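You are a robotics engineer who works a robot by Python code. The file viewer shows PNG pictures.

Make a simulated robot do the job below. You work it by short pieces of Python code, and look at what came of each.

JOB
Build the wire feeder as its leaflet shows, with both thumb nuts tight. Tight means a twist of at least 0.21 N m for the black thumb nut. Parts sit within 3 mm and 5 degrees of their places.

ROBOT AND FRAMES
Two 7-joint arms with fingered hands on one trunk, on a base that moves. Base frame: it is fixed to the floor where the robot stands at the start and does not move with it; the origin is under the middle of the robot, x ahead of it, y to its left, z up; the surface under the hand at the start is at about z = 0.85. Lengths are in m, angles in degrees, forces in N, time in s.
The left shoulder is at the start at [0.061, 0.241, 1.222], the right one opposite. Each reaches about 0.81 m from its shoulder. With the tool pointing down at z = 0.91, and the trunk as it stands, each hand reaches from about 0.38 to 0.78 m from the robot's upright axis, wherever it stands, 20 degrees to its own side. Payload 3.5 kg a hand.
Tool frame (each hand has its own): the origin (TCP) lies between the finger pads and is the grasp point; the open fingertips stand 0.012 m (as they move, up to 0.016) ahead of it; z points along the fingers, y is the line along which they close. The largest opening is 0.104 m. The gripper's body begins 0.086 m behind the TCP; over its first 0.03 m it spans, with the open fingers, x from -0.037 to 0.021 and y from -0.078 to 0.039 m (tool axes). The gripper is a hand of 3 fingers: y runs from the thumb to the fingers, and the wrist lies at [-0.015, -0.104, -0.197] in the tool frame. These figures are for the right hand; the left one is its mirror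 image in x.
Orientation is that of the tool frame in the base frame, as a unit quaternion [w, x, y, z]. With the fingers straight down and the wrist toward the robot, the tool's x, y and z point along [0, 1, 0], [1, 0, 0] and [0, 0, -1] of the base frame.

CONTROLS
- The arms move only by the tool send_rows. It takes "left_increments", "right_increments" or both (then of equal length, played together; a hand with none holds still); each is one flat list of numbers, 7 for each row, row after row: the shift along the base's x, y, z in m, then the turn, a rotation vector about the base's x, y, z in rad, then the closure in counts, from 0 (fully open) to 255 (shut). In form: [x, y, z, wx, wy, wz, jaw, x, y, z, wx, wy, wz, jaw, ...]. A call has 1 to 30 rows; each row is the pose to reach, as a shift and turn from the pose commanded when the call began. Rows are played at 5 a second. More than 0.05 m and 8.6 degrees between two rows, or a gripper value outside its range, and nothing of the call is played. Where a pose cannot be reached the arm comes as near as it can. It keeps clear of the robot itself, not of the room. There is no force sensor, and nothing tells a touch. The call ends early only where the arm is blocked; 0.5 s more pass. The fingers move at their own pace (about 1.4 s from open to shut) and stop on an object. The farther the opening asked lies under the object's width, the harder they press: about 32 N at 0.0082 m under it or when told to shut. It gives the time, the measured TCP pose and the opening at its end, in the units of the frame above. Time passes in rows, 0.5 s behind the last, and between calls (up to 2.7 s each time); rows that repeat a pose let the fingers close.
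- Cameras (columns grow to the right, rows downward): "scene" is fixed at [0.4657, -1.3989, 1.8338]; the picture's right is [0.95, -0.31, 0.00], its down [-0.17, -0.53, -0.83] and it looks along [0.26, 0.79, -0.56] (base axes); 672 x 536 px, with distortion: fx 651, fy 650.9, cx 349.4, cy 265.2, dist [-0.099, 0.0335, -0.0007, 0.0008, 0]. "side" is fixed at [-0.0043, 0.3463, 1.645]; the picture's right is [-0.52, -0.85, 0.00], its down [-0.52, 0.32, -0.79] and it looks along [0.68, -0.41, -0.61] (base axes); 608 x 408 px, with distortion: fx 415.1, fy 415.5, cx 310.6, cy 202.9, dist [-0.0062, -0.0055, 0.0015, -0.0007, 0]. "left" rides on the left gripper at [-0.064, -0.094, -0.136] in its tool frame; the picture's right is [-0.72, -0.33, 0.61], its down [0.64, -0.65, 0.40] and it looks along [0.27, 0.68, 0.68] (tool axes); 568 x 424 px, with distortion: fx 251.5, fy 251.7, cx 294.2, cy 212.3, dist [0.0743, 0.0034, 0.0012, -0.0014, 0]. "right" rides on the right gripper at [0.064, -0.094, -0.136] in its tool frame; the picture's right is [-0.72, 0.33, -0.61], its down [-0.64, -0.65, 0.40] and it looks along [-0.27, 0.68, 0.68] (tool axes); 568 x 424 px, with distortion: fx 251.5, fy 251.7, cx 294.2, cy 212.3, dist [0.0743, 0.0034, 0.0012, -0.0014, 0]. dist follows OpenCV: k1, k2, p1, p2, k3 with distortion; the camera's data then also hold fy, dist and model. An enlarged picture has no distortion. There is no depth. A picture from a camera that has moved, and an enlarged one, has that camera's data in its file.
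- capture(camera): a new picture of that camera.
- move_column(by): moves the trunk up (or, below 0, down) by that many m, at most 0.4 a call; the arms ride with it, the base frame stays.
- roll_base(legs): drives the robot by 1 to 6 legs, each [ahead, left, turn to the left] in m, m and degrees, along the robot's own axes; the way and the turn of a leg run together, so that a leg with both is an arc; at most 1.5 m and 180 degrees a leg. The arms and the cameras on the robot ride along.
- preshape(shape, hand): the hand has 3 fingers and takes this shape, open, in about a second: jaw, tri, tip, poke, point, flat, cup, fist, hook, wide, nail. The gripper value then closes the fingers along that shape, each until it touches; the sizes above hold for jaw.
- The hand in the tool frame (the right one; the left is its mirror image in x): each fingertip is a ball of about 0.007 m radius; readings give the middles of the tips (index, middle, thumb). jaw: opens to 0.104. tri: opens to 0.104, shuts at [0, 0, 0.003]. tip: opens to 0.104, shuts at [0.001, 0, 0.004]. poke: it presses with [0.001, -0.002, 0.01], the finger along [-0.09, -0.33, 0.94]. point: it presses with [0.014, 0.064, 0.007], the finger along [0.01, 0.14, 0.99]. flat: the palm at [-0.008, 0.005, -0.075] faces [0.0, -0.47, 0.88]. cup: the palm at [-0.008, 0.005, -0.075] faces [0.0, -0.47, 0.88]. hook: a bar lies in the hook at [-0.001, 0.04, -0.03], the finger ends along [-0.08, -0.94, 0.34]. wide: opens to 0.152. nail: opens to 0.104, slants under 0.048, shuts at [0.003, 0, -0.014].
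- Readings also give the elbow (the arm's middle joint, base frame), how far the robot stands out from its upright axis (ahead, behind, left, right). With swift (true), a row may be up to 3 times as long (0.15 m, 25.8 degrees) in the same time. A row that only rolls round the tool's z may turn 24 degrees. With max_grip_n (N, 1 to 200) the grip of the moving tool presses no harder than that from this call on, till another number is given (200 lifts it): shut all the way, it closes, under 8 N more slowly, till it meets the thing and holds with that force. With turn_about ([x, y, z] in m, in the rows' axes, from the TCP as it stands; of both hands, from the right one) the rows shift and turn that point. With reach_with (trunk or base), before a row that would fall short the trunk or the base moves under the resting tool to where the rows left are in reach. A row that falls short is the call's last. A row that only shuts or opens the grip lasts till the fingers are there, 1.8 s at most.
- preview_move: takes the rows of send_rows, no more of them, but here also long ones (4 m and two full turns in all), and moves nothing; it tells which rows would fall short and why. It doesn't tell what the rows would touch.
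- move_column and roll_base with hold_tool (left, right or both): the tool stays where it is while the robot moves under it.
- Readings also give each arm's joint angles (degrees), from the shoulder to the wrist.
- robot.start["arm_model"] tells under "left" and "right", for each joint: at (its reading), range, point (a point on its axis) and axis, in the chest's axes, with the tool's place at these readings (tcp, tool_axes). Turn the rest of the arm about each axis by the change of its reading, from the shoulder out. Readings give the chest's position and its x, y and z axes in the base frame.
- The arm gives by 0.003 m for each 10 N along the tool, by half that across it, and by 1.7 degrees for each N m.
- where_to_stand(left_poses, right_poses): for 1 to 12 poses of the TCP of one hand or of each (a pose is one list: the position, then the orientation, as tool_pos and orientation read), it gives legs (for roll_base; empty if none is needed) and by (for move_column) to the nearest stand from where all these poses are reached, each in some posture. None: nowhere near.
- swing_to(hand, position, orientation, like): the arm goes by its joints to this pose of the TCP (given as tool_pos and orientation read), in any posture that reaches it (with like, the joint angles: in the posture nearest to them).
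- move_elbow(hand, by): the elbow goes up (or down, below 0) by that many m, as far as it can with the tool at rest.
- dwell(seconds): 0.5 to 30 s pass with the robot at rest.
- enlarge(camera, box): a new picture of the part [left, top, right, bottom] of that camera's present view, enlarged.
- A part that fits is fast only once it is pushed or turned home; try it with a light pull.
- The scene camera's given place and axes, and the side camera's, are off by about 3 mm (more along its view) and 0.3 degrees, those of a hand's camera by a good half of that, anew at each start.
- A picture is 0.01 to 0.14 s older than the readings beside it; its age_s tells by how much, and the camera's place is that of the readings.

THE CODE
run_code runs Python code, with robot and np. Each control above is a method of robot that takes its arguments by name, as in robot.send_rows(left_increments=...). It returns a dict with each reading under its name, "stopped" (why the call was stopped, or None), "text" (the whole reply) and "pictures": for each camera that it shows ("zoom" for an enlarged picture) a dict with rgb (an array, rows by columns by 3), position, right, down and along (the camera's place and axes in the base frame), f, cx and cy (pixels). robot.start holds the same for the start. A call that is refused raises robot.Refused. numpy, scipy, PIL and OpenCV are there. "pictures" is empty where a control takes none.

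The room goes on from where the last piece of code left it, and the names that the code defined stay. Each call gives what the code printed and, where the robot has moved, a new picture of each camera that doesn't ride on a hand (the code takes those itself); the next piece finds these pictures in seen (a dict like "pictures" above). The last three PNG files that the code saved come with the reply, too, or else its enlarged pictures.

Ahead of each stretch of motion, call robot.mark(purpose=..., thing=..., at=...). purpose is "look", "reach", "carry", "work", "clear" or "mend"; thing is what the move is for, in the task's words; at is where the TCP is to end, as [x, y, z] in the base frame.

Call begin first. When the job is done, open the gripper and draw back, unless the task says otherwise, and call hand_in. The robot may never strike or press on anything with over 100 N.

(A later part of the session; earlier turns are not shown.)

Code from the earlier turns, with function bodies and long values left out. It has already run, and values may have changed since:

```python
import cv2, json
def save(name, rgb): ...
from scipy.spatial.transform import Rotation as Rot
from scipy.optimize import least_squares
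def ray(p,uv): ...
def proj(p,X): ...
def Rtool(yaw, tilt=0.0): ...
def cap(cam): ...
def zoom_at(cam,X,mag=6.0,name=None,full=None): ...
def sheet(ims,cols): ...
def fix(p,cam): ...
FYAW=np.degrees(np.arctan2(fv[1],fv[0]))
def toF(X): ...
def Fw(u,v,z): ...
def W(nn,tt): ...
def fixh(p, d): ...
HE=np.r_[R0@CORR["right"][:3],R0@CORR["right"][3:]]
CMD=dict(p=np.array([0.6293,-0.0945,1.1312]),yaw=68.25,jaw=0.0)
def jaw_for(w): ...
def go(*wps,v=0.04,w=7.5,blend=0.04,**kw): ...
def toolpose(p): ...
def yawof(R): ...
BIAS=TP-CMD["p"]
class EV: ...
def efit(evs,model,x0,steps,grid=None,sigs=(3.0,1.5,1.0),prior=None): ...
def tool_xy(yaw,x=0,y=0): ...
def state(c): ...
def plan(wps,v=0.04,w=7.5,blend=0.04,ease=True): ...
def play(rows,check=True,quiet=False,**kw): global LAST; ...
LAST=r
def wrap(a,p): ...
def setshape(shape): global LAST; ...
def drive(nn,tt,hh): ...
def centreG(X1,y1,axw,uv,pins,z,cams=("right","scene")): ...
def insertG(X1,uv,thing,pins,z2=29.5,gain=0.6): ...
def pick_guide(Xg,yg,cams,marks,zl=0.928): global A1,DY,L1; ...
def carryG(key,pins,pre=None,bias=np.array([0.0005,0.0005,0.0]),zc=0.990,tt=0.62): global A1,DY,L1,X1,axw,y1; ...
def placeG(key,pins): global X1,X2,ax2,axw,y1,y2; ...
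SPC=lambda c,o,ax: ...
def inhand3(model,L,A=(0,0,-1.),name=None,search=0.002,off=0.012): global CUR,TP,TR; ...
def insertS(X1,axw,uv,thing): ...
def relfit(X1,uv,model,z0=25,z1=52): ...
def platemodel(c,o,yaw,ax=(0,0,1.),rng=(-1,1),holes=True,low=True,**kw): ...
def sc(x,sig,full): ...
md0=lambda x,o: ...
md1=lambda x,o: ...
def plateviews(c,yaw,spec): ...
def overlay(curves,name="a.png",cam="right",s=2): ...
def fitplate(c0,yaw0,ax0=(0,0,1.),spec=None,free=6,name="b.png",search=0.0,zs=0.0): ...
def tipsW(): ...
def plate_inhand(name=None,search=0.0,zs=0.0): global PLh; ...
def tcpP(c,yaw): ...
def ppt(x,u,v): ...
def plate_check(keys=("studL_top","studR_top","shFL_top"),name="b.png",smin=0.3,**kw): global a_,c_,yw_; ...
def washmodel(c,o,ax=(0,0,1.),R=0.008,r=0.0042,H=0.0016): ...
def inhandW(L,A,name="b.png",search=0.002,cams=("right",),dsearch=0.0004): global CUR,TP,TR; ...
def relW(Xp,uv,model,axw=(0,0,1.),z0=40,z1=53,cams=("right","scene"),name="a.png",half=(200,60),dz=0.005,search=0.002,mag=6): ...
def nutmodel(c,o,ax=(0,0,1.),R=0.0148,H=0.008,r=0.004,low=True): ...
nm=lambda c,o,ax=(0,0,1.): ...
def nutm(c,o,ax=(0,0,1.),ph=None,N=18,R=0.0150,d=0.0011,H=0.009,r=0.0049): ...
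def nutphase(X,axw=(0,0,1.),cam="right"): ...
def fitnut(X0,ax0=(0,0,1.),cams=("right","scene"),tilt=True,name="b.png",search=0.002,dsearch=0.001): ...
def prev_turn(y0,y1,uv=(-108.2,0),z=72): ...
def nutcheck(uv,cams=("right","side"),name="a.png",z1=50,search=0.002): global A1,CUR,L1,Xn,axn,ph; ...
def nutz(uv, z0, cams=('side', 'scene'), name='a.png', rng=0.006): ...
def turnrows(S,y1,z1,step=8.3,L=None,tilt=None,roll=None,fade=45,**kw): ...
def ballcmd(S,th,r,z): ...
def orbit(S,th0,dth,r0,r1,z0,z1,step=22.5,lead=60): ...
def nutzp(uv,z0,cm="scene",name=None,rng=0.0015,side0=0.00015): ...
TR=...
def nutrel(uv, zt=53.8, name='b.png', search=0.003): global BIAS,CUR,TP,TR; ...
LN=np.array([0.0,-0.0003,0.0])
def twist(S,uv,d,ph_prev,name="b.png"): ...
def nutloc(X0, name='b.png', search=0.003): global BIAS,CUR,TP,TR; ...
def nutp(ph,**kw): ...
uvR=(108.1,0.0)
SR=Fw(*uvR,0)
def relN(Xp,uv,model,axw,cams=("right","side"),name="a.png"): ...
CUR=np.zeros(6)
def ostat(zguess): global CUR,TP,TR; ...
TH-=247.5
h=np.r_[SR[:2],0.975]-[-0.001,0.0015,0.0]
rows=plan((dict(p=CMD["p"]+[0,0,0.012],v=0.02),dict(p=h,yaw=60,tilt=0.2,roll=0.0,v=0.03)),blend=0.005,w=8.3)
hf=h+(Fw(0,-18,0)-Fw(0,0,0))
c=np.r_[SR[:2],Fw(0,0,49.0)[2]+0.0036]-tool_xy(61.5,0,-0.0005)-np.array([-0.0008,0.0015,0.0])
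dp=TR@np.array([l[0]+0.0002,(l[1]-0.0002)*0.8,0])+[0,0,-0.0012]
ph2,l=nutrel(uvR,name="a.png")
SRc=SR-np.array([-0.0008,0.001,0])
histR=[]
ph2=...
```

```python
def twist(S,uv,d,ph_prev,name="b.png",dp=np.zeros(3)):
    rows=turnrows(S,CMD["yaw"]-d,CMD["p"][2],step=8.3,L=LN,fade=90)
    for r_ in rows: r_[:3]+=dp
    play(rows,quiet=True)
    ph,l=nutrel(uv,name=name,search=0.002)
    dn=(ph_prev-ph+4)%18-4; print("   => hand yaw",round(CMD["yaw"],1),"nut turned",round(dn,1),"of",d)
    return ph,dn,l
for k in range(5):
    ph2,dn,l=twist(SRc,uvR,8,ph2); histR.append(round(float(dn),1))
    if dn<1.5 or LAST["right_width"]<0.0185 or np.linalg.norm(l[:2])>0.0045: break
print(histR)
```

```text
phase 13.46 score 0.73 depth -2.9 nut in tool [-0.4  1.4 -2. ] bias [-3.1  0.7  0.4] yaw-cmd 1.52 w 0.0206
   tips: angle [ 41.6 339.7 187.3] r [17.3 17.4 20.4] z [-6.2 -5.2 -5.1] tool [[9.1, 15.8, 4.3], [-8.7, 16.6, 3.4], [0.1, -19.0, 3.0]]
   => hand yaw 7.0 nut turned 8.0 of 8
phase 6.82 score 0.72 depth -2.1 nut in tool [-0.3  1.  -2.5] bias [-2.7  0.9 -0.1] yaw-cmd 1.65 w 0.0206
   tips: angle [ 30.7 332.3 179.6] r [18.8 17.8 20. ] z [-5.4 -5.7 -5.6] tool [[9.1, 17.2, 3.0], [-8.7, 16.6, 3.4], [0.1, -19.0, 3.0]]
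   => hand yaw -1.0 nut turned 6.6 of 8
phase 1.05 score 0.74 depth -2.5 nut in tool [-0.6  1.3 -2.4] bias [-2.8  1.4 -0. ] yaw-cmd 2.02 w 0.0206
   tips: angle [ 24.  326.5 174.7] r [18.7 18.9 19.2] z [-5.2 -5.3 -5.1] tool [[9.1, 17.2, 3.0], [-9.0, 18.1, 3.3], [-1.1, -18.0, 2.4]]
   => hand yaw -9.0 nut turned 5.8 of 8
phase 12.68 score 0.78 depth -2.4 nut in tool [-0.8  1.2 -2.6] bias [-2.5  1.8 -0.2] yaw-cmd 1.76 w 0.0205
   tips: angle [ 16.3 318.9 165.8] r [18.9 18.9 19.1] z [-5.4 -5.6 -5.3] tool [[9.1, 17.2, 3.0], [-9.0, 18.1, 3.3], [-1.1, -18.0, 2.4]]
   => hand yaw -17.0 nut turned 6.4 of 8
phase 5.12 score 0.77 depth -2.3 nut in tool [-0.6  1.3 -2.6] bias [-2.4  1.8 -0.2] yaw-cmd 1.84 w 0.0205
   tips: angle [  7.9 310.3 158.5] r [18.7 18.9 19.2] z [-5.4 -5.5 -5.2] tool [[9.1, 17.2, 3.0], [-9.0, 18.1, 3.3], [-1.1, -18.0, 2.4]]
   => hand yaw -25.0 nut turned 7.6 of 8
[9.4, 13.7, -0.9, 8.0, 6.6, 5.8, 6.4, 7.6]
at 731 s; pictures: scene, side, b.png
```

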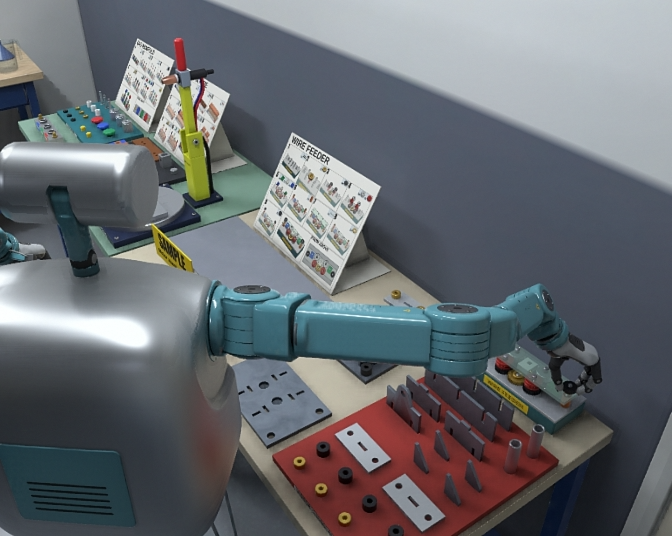

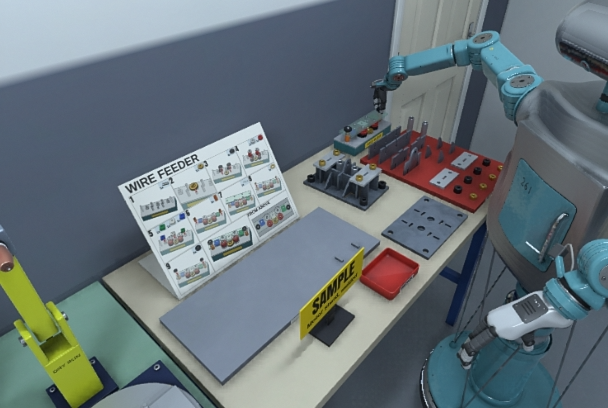

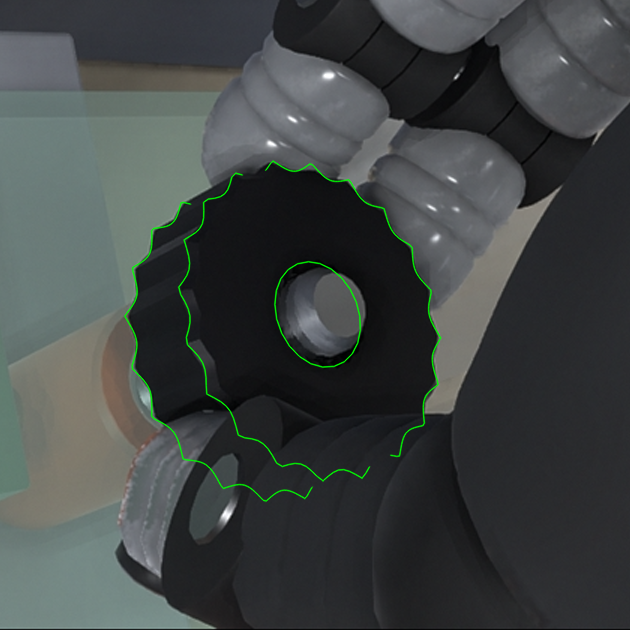

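```python
histR[2]=17.1
for k in range(4):
    ph2,dn,l=twist(SRc,uvR,8,ph2); histR.append(round(float(dn),1))
    if dn<1.5 or LAST["right_width"]<0.0185 or np.linalg.norm(l[:2])>0.0045: break
print(histR,sum(histR))
```

```text
phase 16.22 score 0.76 depth -1.7 nut in tool [-0.2  0.9 -3. ] bias [-2.1  1.5 -0.6] yaw-cmd 1.98 w 0.0205
   tips: angle [357.2 301.8 151.9] r [18.  19.4 18.9] z [-7.4 -6.  -5.6] tool [[8.4, 16.7, 4.6], [-9.0, 18.1, 3.3], [-1.1, -18.0, 2.4]]
   => hand yaw -33.0 nut turned 6.9 of 8
phase 10.49 score 0.73 depth -1.4 nut in tool [-0.2  0.8 -3.3] bias [-1.9  1.5 -0.9] yaw-cmd 1.89 w 0.0205
   tips: angle [352.6 293.9 143.9] r [18.5 19.6 18.7] z [-6.1 -6.3 -5.9] tool [[9.6, 16.4, 3.0], [-9.0, 18.1, 3.3], [-1.1, -18.0, 2.4]]
   => hand yaw -41.0 nut turned 5.7 of 8
phase 5.01 score 0.75 depth -3.0 nut in tool [-0.4  1.8 -1.9] bias [-2.3  2.5  0.4] yaw-cmd 2.29 w 0.0205
   tips: angle [348.  285.5 135.5] r [17.8 18.5 19.7] z [-4.5 -5.  -4.6] tool [[9.8, 16.4, 2.7], [-9.0, 18.1, 3.3], [-1.1, -18.0, 2.4]]
   => hand yaw -49.0 nut turned 5.5 of 8
phase 17.01 score 0.75 depth -2.4 nut in tool [-0.5  1.4 -2.5] bias [-1.7  2.4 -0.1] yaw-cmd 2.2 w 0.0205
   tips: angle [337.5 278.1 127.2] r [17.8 18.8 19.4] z [-6.5 -5.5 -5.1] tool [[9.1, 16.4, 4.2], [-9.0, 18.1, 3.3], [-1.1, -18.0, 2.4]]
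   => hand yaw -57.0 nut turned 6.0 of 8
[9.4, 13.7, 17.1, 8.0, 6.6, 5.8, 6.4, 7.6, 6.9, 5.7, 5.5, 6.0] 98.7
at 734 s; pictures: scene, side, b.png
```

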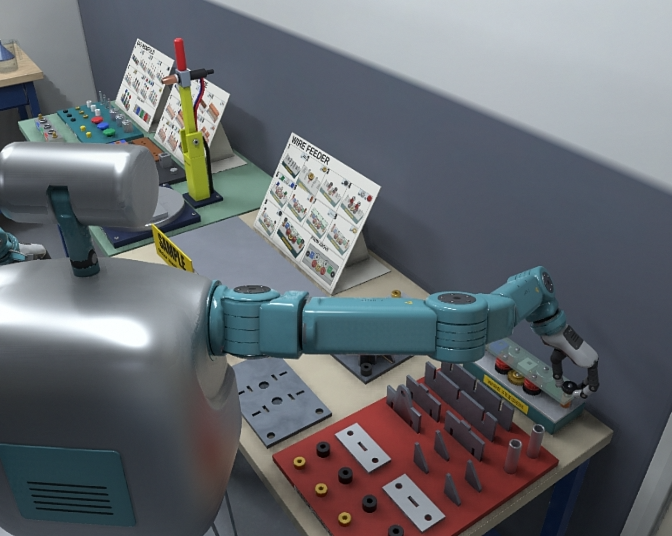

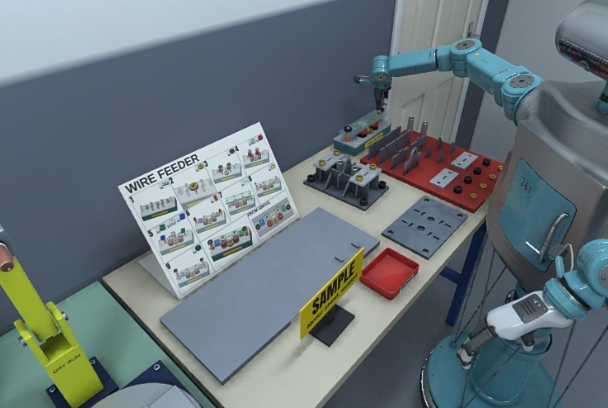

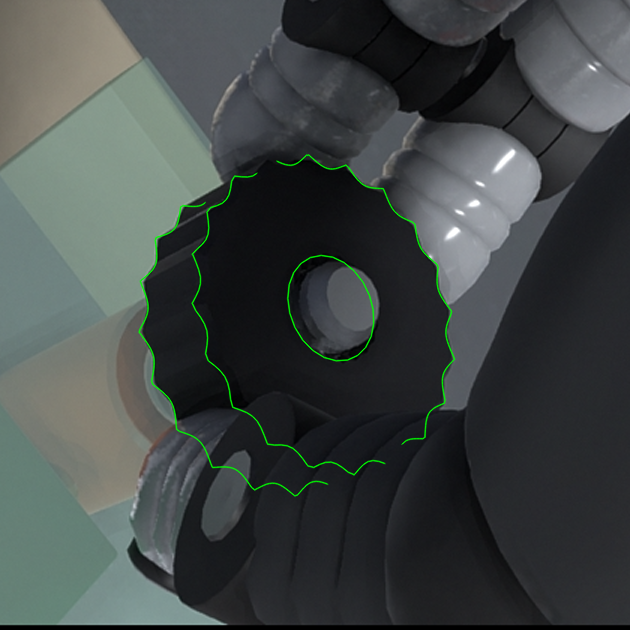

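```python
def camshift(P0,P1,name=None):
    g0,g1=[cv2.cvtColor(p["rgb"],cv2.COLOR_RGB2GRAY) for p in(P0,P1)]
    mask=np.full(g0.shape,255,np.uint8); mask[135:,275:]=0; mask[225:,205:]=0; mask[:8]=0; mask[-8:]=0; mask[:,:8]=0
    p0=cv2.goodFeaturesToTrack(g0,200,0.02,7,mask=mask); p1,st,er=cv2.calcOpticalFlowPyrLK(g0,g1,p0,None,winSize=(15,15),maxLevel=2)
    p0=p0.reshape(-1,2)[st.ravel()==1]; p1=p1.reshape(-1,2)[st.ravel()==1]; f=fixh(P0,HE+CUR); X=[];U=[]
    for a,b in zip(p0,p1):
        v=ray(f,a+0.5)
        if v[2]>-0.12: continue
        x=f["position"]+v*(0.885-f["position"][2])/v[2]; X.append(x); U.append(b-a)
    X=np.array(X);U=np.array(U); T0,_=toolpose(f); u0=proj(f,X)
    def res(d):
        Xm=Rot.from_rotvec(-d[3:]).apply(X-T0-d[:3])+T0
        return ((proj(f,Xm)-u0)-U).ravel()
    s=least_squares(res,np.zeros(6),x_scale=1e-3,loss="soft_l1",f_scale=0.15)
    print(len(X),"points; tool shift mm",(s.x[:3]*1000).round(2),"turn deg",np.degrees(s.x[3:]).round(3),"median res px",np.median(np.abs(s.fun)).round(2))
    if name:
        im=cv2.resize(P0["rgb"],None,fx=2,fy=2)
        for a,u in zip(u0,U): cv2.line(im,tuple((a*2).astype(int)),tuple((a*2+u*12).astype(int)),(255,0,0),1)
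        save(name,im)
    return s.x
P0=cap("right"); pp=CMD["p"].copy(); j=jaw_for(0.042)
robot.mark(purpose="clear",thing="black thumb nut",at=[float(pp[0]),float(pp[1]),float(pp[2]+0.035)])
play([state(dict(CMD,jaw=j))]*2,check=False)
P1=cap("right")
d=camshift(P0,P1,"a.png"); print("twist N m",-np.degrees(d[5])/1.7)
ph3,l=nutrel(uvR)
```

```text
t 735.5 rows 2 cmd [ 1.1469 -0.6785  0.9457] -57.0 read-cmd [-2.7  1.8 -0.1] 1.55 w 0.0424 elbow [0.8427, -0.7381, 1.2184] q [72.4, 95.1, -86.2, 65.3, 62.1, -78.5, 103.0] 
    tips [[0.0091, 0.0279, 0.0038], [-0.0097, 0.0275, 0.0045], [-0.0003, -0.0285, 0.0029]]
22 points; tool shift mm [ 2.25 -0.82  0.11] turn deg [-1.242  2.444 -1.035] median res px 0.17
twist N m 0.6089948823305859
phase 0.72 score 0.99 depth -3.1 nut in tool [ 0.9  0.6 -2.5] bias [-2.3  1.  -0.2] yaw-cmd 1.44 w 0.0424
   tips: angle [321.  282.9 126.9] r [28.6 29.  29. ] z [-6.  -6.5 -5.9] tool [[9.1, 27.9, 3.8], [-9.7, 27.5, 4.5], [-0.3, -28.5, 2.9]]
at 736 s; pictures: scene, side, a.png, b.png
```

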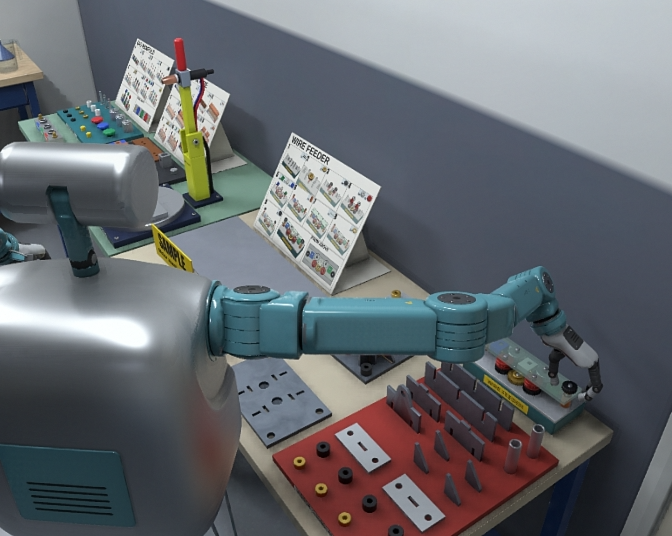

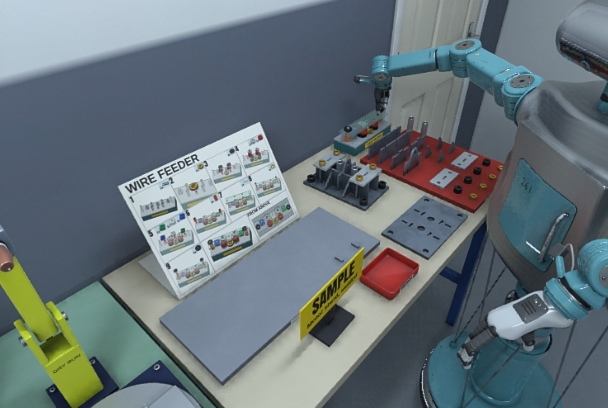

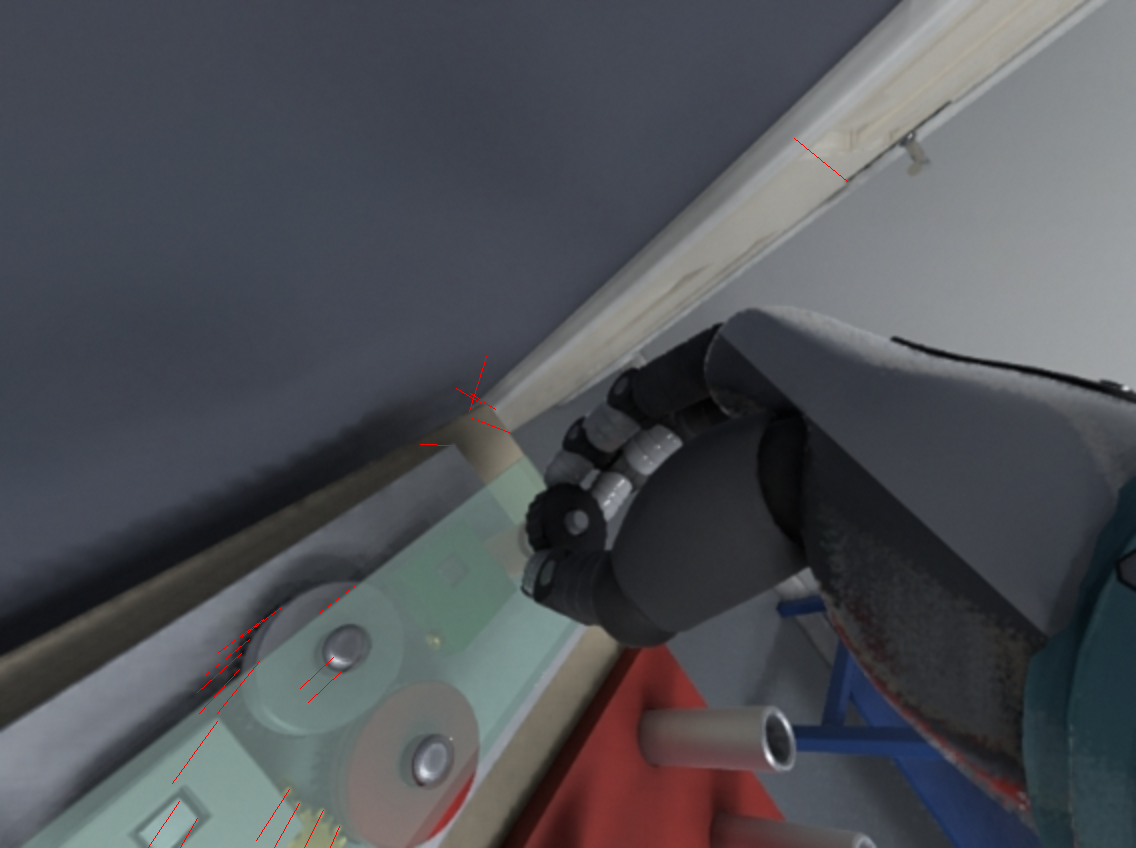

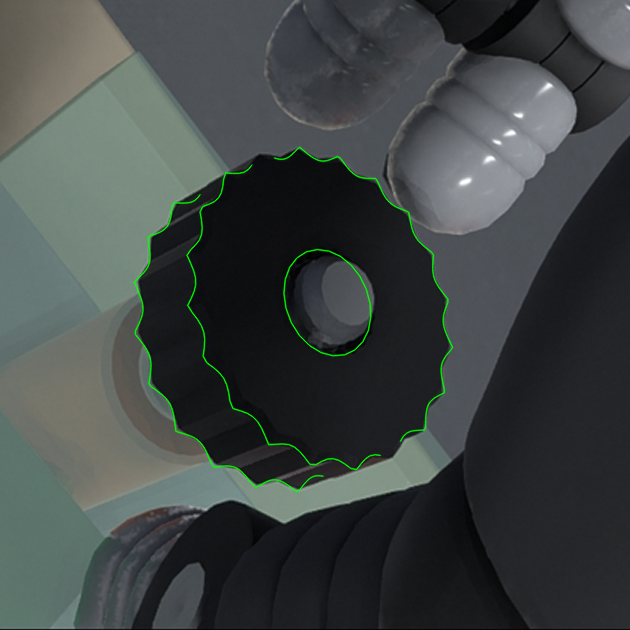

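```python
A=[];S0=Fw(-108.2,0,0)
for cm in("scene","side"):
    o=fix(cap(cm),cm)["position"]; a=np.cross(S0-o,[0,0,1.]); A.append(a[:2]/np.linalg.norm(a))
d=np.linalg.solve(np.array(A),np.array([-0.00075,0.00082])); SL=S0+np.r_[d,0]; uvL=tuple(float(x) for x in toF(SL)[:2]); print(uvL)
pp=CMD["p"].copy(); yL=55
c=np.r_[SL[:2],Fw(0,0,48.3)[2]+0.0036]-tool_xy(yL+1.4,0,0.0003)-np.array([-0.0015,0.001,0.0])
robot.mark(purpose="mend",thing="black thumb nut",at=[float(x) for x in c])
go(dict(p=pp+[0,0,0.036],v=0.014),dict(p=[c[0],c[1],0.981],yaw=yL,v=0.03),dict(p=c,v=0.009),blend=0.008,w=8.3)
ph0,l=nutrel(uvL,zt=53.6)
```

```text
(-108.314540913087, -1.0715813164274974)
t 740.1 rows 21 cmd [ 1.077  -0.4739  0.9462] 55.0 read-cmd [-2.5  1.   0.3] 1.18 w 0.0425 elbow [0.8351, -0.7564, 1.2237] q [78.4, 99.3, -90.5, 81.8, 100.9, -34.8, -9.1] 
    tips [[0.0091, 0.0279, 0.0038], [-0.0097, 0.0275, 0.0045], [-0.0003, -0.0285, 0.0029]]
phase 8.04 score 0.93 depth -2.9 nut in tool [-0.3  2.3 -2.5] bias [-2.8 -0.5 -0.8] yaw-cmd 1.19 w 0.0425
   tips: angle [ 76.2  35.7 236.3] r [27.3 27.  30.8] z [-6.2 -6.7 -5.7] tool [[9.1, 27.9, 3.8], [-9.7, 27.5, 4.5], [-0.3, -28.5, 2.9]]
at 740 s; pictures: scene, side, b.png
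```

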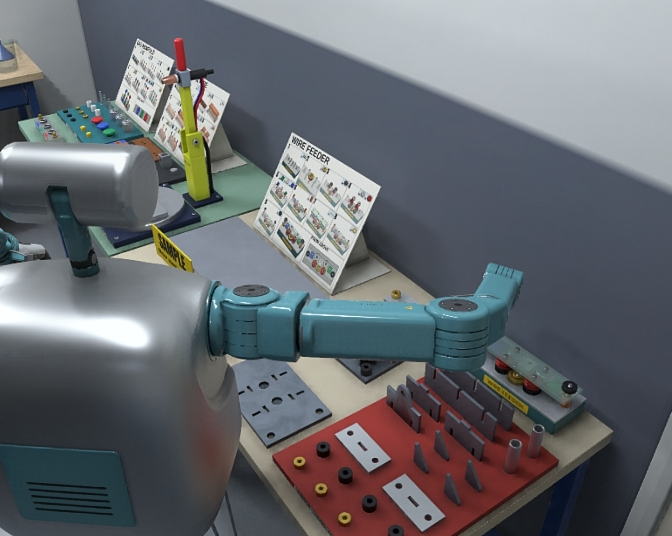

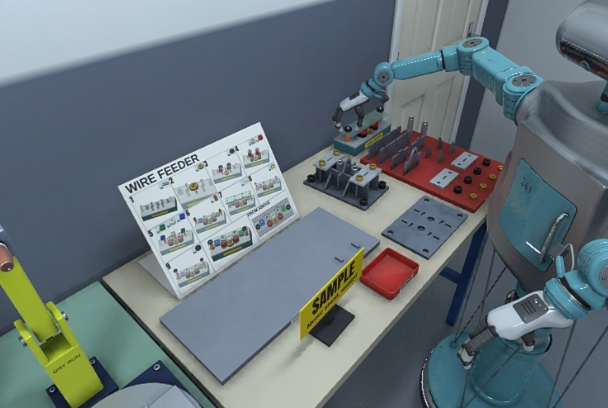

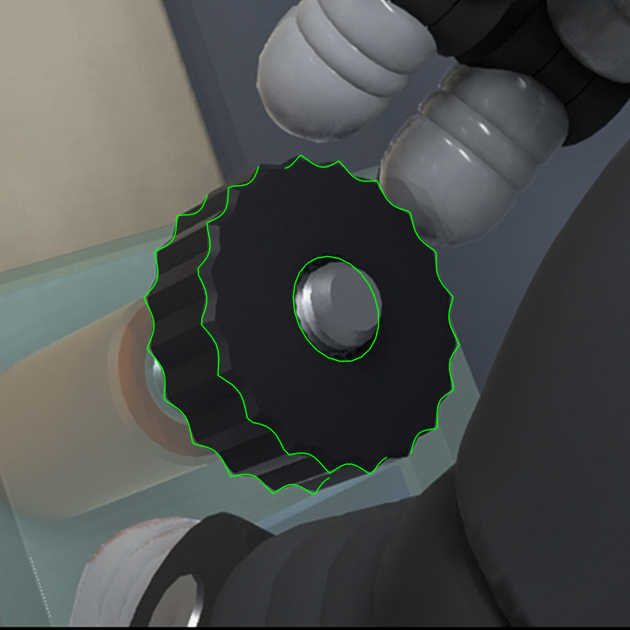

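```python
robot.mark(purpose="work",thing="black thumb nut",at=[float(x) for x in CMD["p"]])
dp=TR@np.array([l[0],(l[1]-0.0008),0])+[0,0,0.0004]
play([state(dict(CMD,jaw=255,p=CMD["p"]+dp))]*8,check=False,max_grip_n=25,quiet=True)
ph2,l=nutrel(uvL,zt=53.6,name=None)
SLc=SL-np.array([-0.0018,0.0008,0]); histL=[]; lags=[]
for k in range(8):
    ph2,dn,l=twist(SLc,uvL,8,ph2); histL.append(round(float(dn),1)); lags.append(round(float(wrap(yawof(TR)-CMD["yaw"],360)),2))
    if LAST["right_width"]<0.0185 or np.linalg.norm(l[:2])>0.004: break
    if k>=2 and (dn<1.0 or min(lags[-2:])>2.0): break
print(histL,sum(histL),lags)
```

```text
phase 8.32 score 0.74 depth -2.8 nut in tool [-1.2  0.6 -2.8] bias [-3.7  0.4 -1.6] yaw-cmd 1.14 w 0.0215
   tips: angle [ 86.1  31.9 230. ] r [19.8 19.2 19. ] z [-7.2 -5.6 -4.5] tool [[8.8, 17.6, 4.5], [-9.0, 18.0, 3.1], [0.9, -18.4, 1.4]]
phase 8.17 score 0.76 depth -1.7 nut in tool [-1.3 -0.1 -3.4] bias [-3.3  1.2 -1.9] yaw-cmd 1.26 w 0.0207
   tips: angle [ 80.7  25.1 229.6] r [19.3 19.7 18.9] z [-7.8 -6.3 -6.2] tool [[9.1, 16.1, 4.4], [-9.0, 18.0, 3.1], [-1.7, -19.0, 2.6]]
   => hand yaw 47.0 nut turned 0.2 of 8
phase 8.35 score 0.79 depth -2.3 nut in tool [-2.2  0.2 -3. ] bias [-4.   1.8 -1.6] yaw-cmd 1.76 w 0.0207
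   tips: angle [ 79.7  19.5 227. ] r [18.5 19.2 18.7] z [-5.8 -6.7 -4.9] tool [[9.5, 14.6, 2.8], [-9.1, 18.1, 3.8], [-4.2, -18.4, 1.7]]
   => hand yaw 39.0 nut turned -0.2 of 8
phase 7.09 score 0.85 depth -2.5 nut in tool [-2.2  0.2 -2.9] bias [-3.8  2.1 -1.4] yaw-cmd 1.76 w 0.0198
   tips: angle [ 71.9  11.3 222.6] r [18.6 18.8 19.1] z [-5.6 -5.9 -4.8] tool [[9.5, 14.6, 2.8], [-9.1, 17.7, 3.2], [-5.5, -18.6, 1.8]]
   => hand yaw 31.0 nut turned 1.3 of 8
phase 4.8 score 0.82 depth -3.6 nut in tool [-2.2  0.6 -2. ] bias [-3.8  2.1 -0.6] yaw-cmd 2.13 w 0.0197
   tips: angle [ 64.7   3.1 215.1] r [18.3 18.6 19.4] z [-4.6 -4.9 -4.2] tool [[9.5, 14.6, 2.8], [-9.1, 17.7, 3.2], [-5.5, -18.6, 1.8]]
   => hand yaw 23.0 nut turned 2.3 of 8
phase 17.86 score 0.48 depth -1.7 nut in tool [-3.8 -0.1 -2.4] bias [-3.4  4.2 -1. ] yaw-cmd 2.16 w 0.0198
   tips: angle [ 62.3   0.7 145. ] r [18.2 18.6 20.2] z [-5.4 -5.4 -3.2] tool [[9.1, 12.7, 3.1], [-9.1, 17.7, 3.2], [12.1, -12.5, 0.5]]
   => hand yaw 15.0 nut turned 4.9 of 8
[0.2, -0.2, 1.3, 2.3, 4.9] 8.5 [1.26, 1.76, 1.76, 2.13, 2.16]
at 745 s; pictures: scene, side, b.png
```

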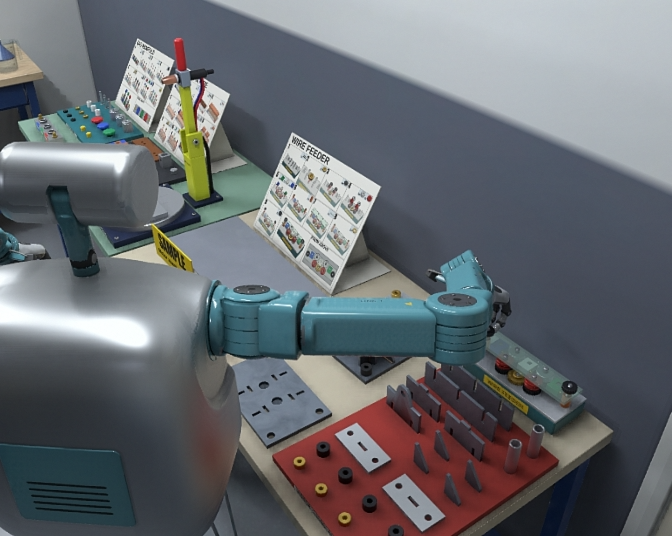

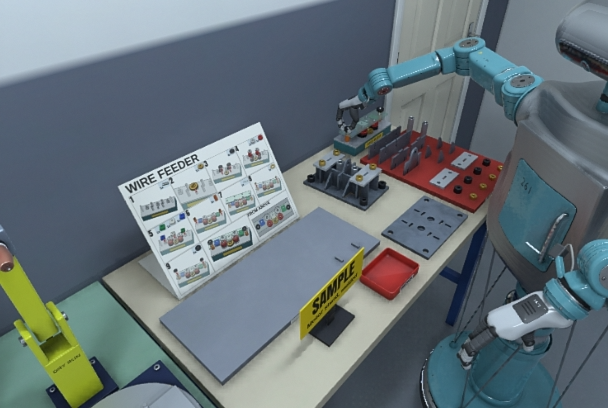

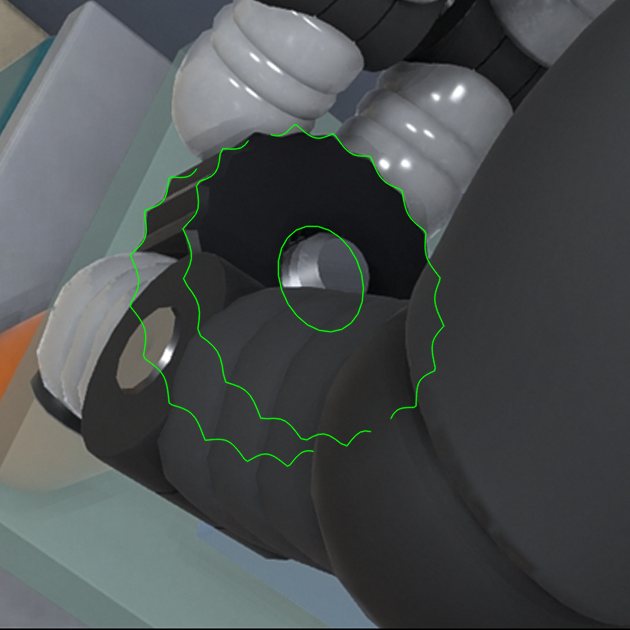

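```python
pp=CMD["p"].copy(); j=jaw_for(0.044)
end=np.r_[W(0.74,0.74),1.04]
robot.mark(purpose="clear",thing="black thumb nut",at=[float(x) for x in end])
play([state(dict(CMD,jaw=j))]*2+[state(dict(CMD,jaw=j,p=pp+[0,0,dz])) for dz in (0.005,0.016,0.03)],check=False)
ph3,l=nutrel(uvL,zt=53.6,name="c.png")
go(dict(p=np.r_[W(0.87,0.765),1.005],v=0.025),dict(p=end,jaw=0.0,tilt=0.0,v=0.035),blend=0.02)
save("a.png",cv2.resize(cap("right")["rgb"],None,fx=2,fy=2,interpolation=cv2.INTER_CUBIC))
z=zoom_at("scene",Fw(0,0,25),5); save("b.png",cv2.resize(z["rgb"],None,fx=2,fy=2,interpolation=cv2.INTER_CUBIC))
```

```text
t 747.8 rows 5 cmd [ 1.0781 -0.4732  0.9766] 15.0 read-cmd [-2.2  0.8 -0.3] 1.51 w 0.0453 elbow [0.8382, -0.7528, 1.2298] q [75.8, 98.5, -81.2, 94.8, 58.3, -56.3, 62.3] 
    tips [[0.0092, 0.0286, 0.0038], [-0.0075, 0.0305, 0.004], [0.0004, -0.03, 0.002]]
phase 0.44 score 1.01 depth -3.3 nut in tool [ 0.3 -0.1 27. ] bias [-2.6  0.3 -1.8] yaw-cmd 1.51 w 0.0453
   tips: angle [ 34.2   2.4 196. ] r [29.8 31.3 30.2] z [23.4 23.4 24.6] tool [[9.2, 28.6, 3.8], [-7.5, 30.5, 4.0], [0.4, -30.0, 2.0]]
t 749.7 rows 7 cmd [ 0.9245 -0.4904  1.04  ] 15.0 read-cmd [-4.7  1.1 -0.6] 1.52 w 0.0985 elbow [0.8012, -0.8126, 1.2445] q [83.4, 112.1, -76.2, 134.2, 57.5, -79.4, 79.3] 
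    tips [[0.0089, 0.0583, 0.0031], [-0.0083, 0.0583, 0.0041], [-0.0003, -0.0591, 0.002]]
at 750 s; pictures: scene, side, c.png, a.png, b.png
```

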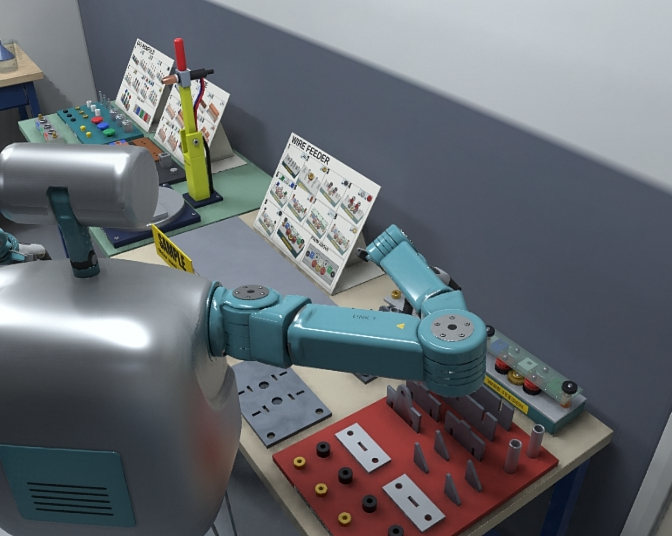

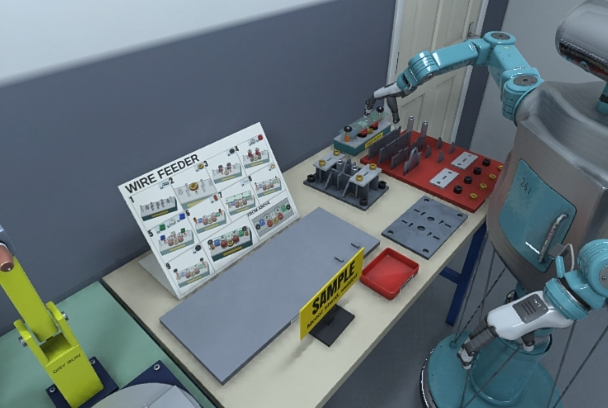

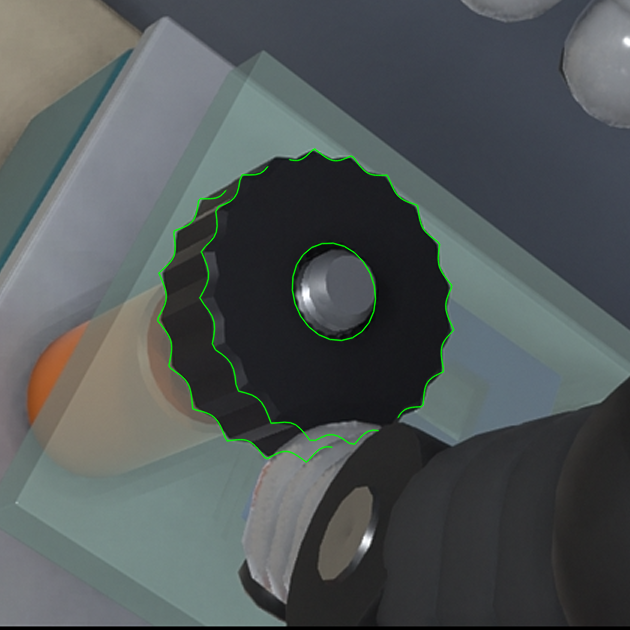

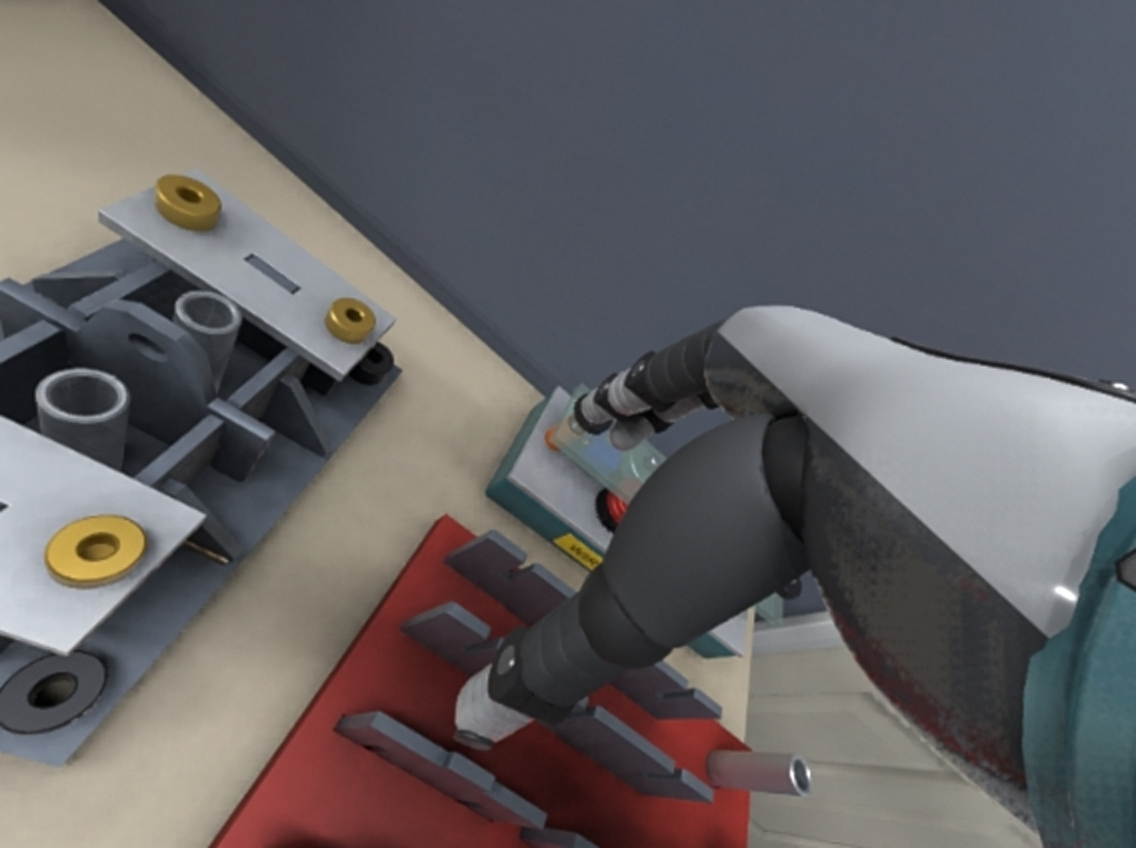

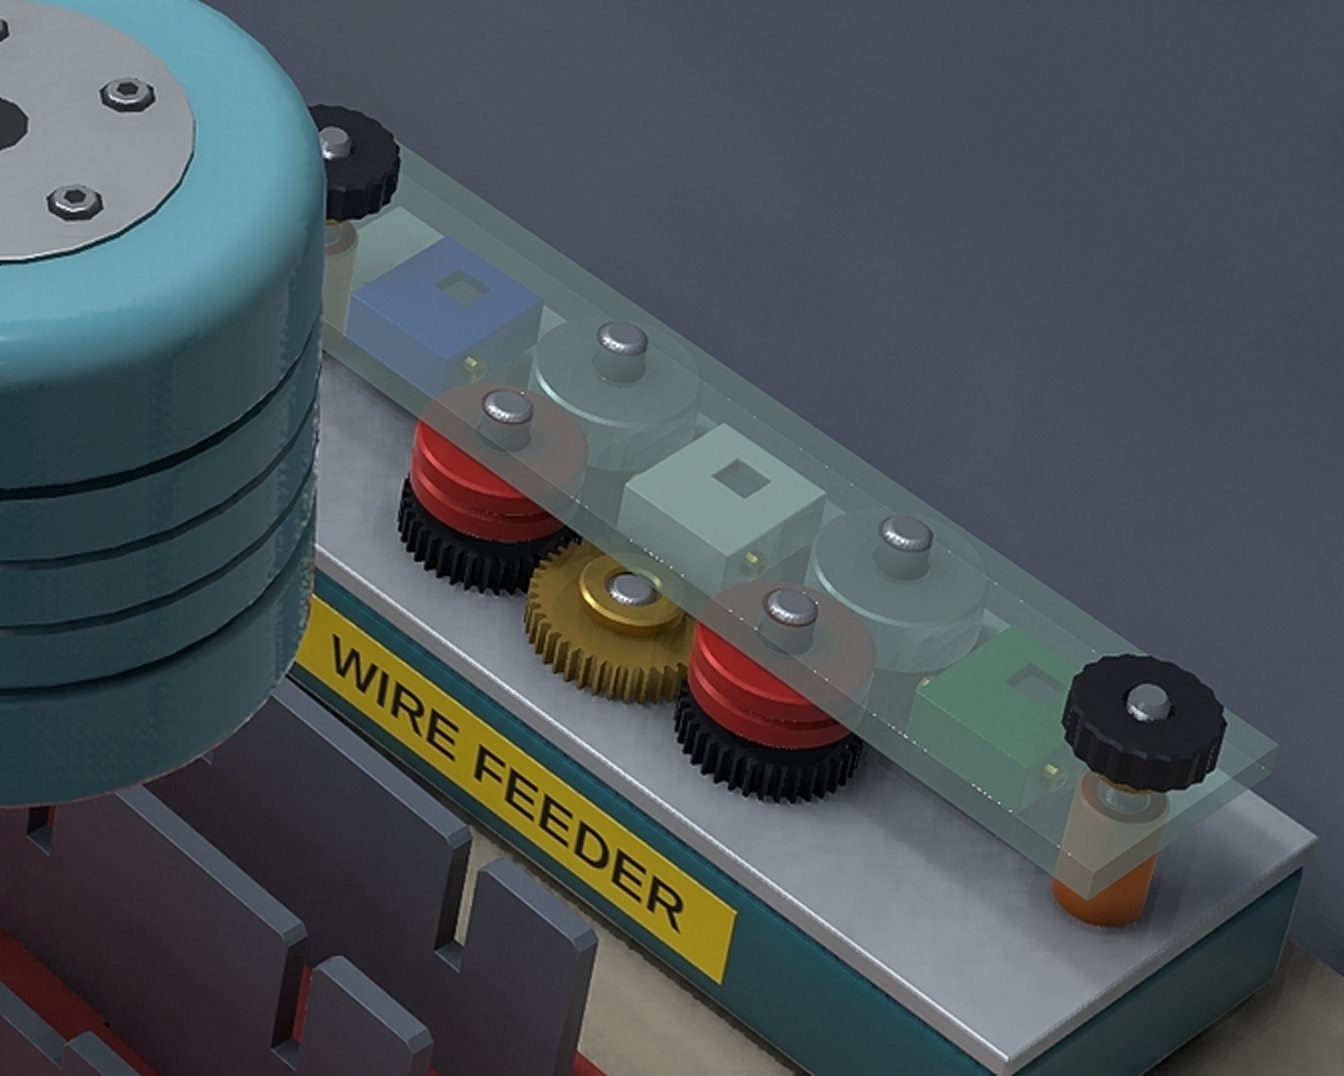

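```python
nutzp(uvR,53.9,side0=-0.0001,name=None)
z1=zoom_at("side",Fw(0,0,25),6); z2=zoom_at("side",np.r_[W(0.785,0.22),0.905],4.5)
save("a.png",cv2.resize(sheet([z1["rgb"],z2["rgb"]],2),None,fx=1.5,fy=1.5,interpolation=cv2.INTER_CUBIC))
zc_=fix(zoom_at("scene",Fw(10,0,25),5),"scene"); e=EV(zc_)
md=lambda x,o: platemodel(Fw(x[0],x[1],37.7+x[2]),o,FYAW+x[3],rng=(-0.09,0.09))
x,s_=efit([e],md,[0,-0.5,0,0],[0.3,0.3,0.2,0.1],sigs=(1.5,1.0),prior=lambda x:0.02*x[2]**2); print("plate u,v,dz,yaw",x.round(2),round(s_,2))
print(LAST["right_tool_pos"],LAST["right_width"],LAST["left_tool_pos"])
```

```text
scene top z 54.01 phase 0.3 side -0.13 1.07
plate u,v,dz,yaw [ 0.21 -0.86  0.14 -0.14] 0.6
[0.9198, -0.4893, 1.0394] 0.0985 [0.174, -0.131, 1.0229]
at 750 s; pictures: a.png
```

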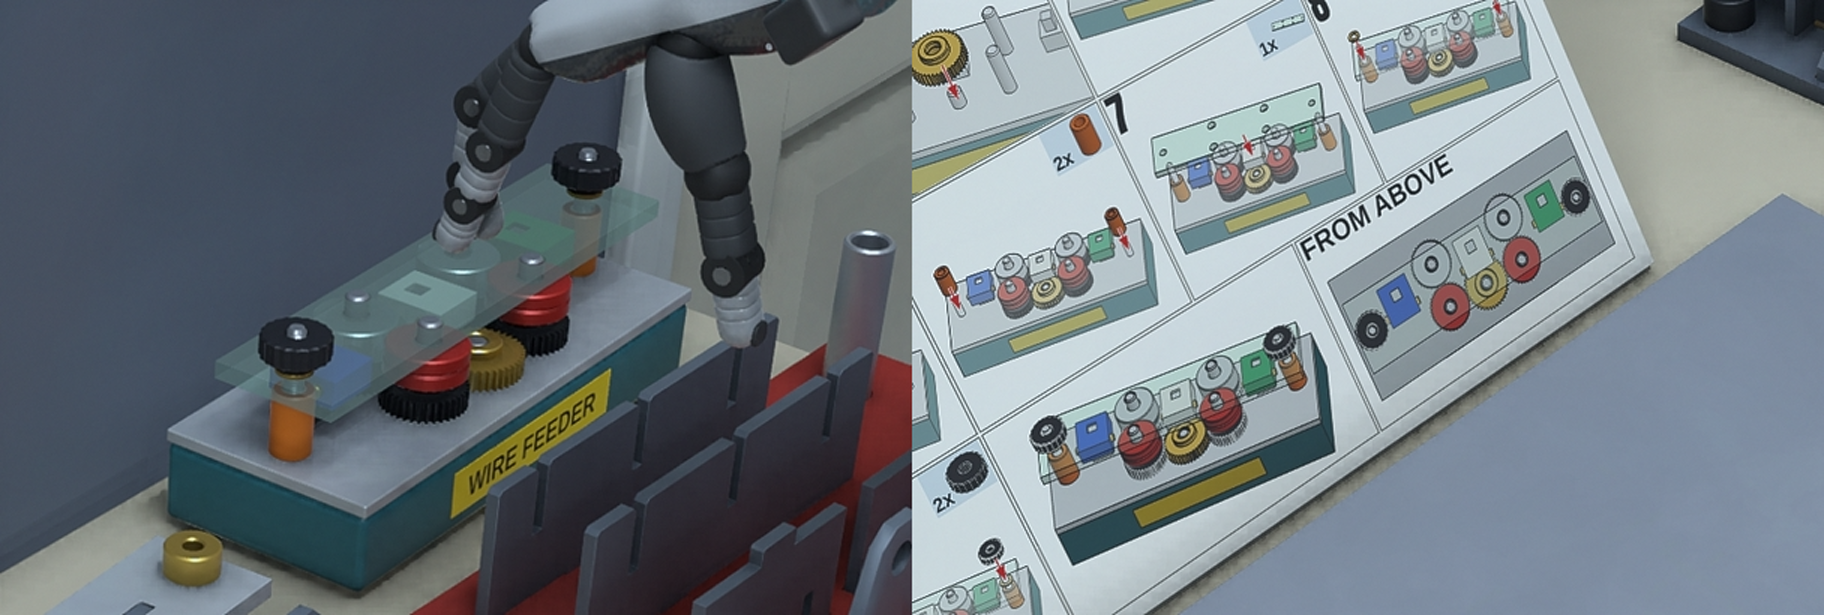

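Request:
hand_in()

```text
Handed in.
```

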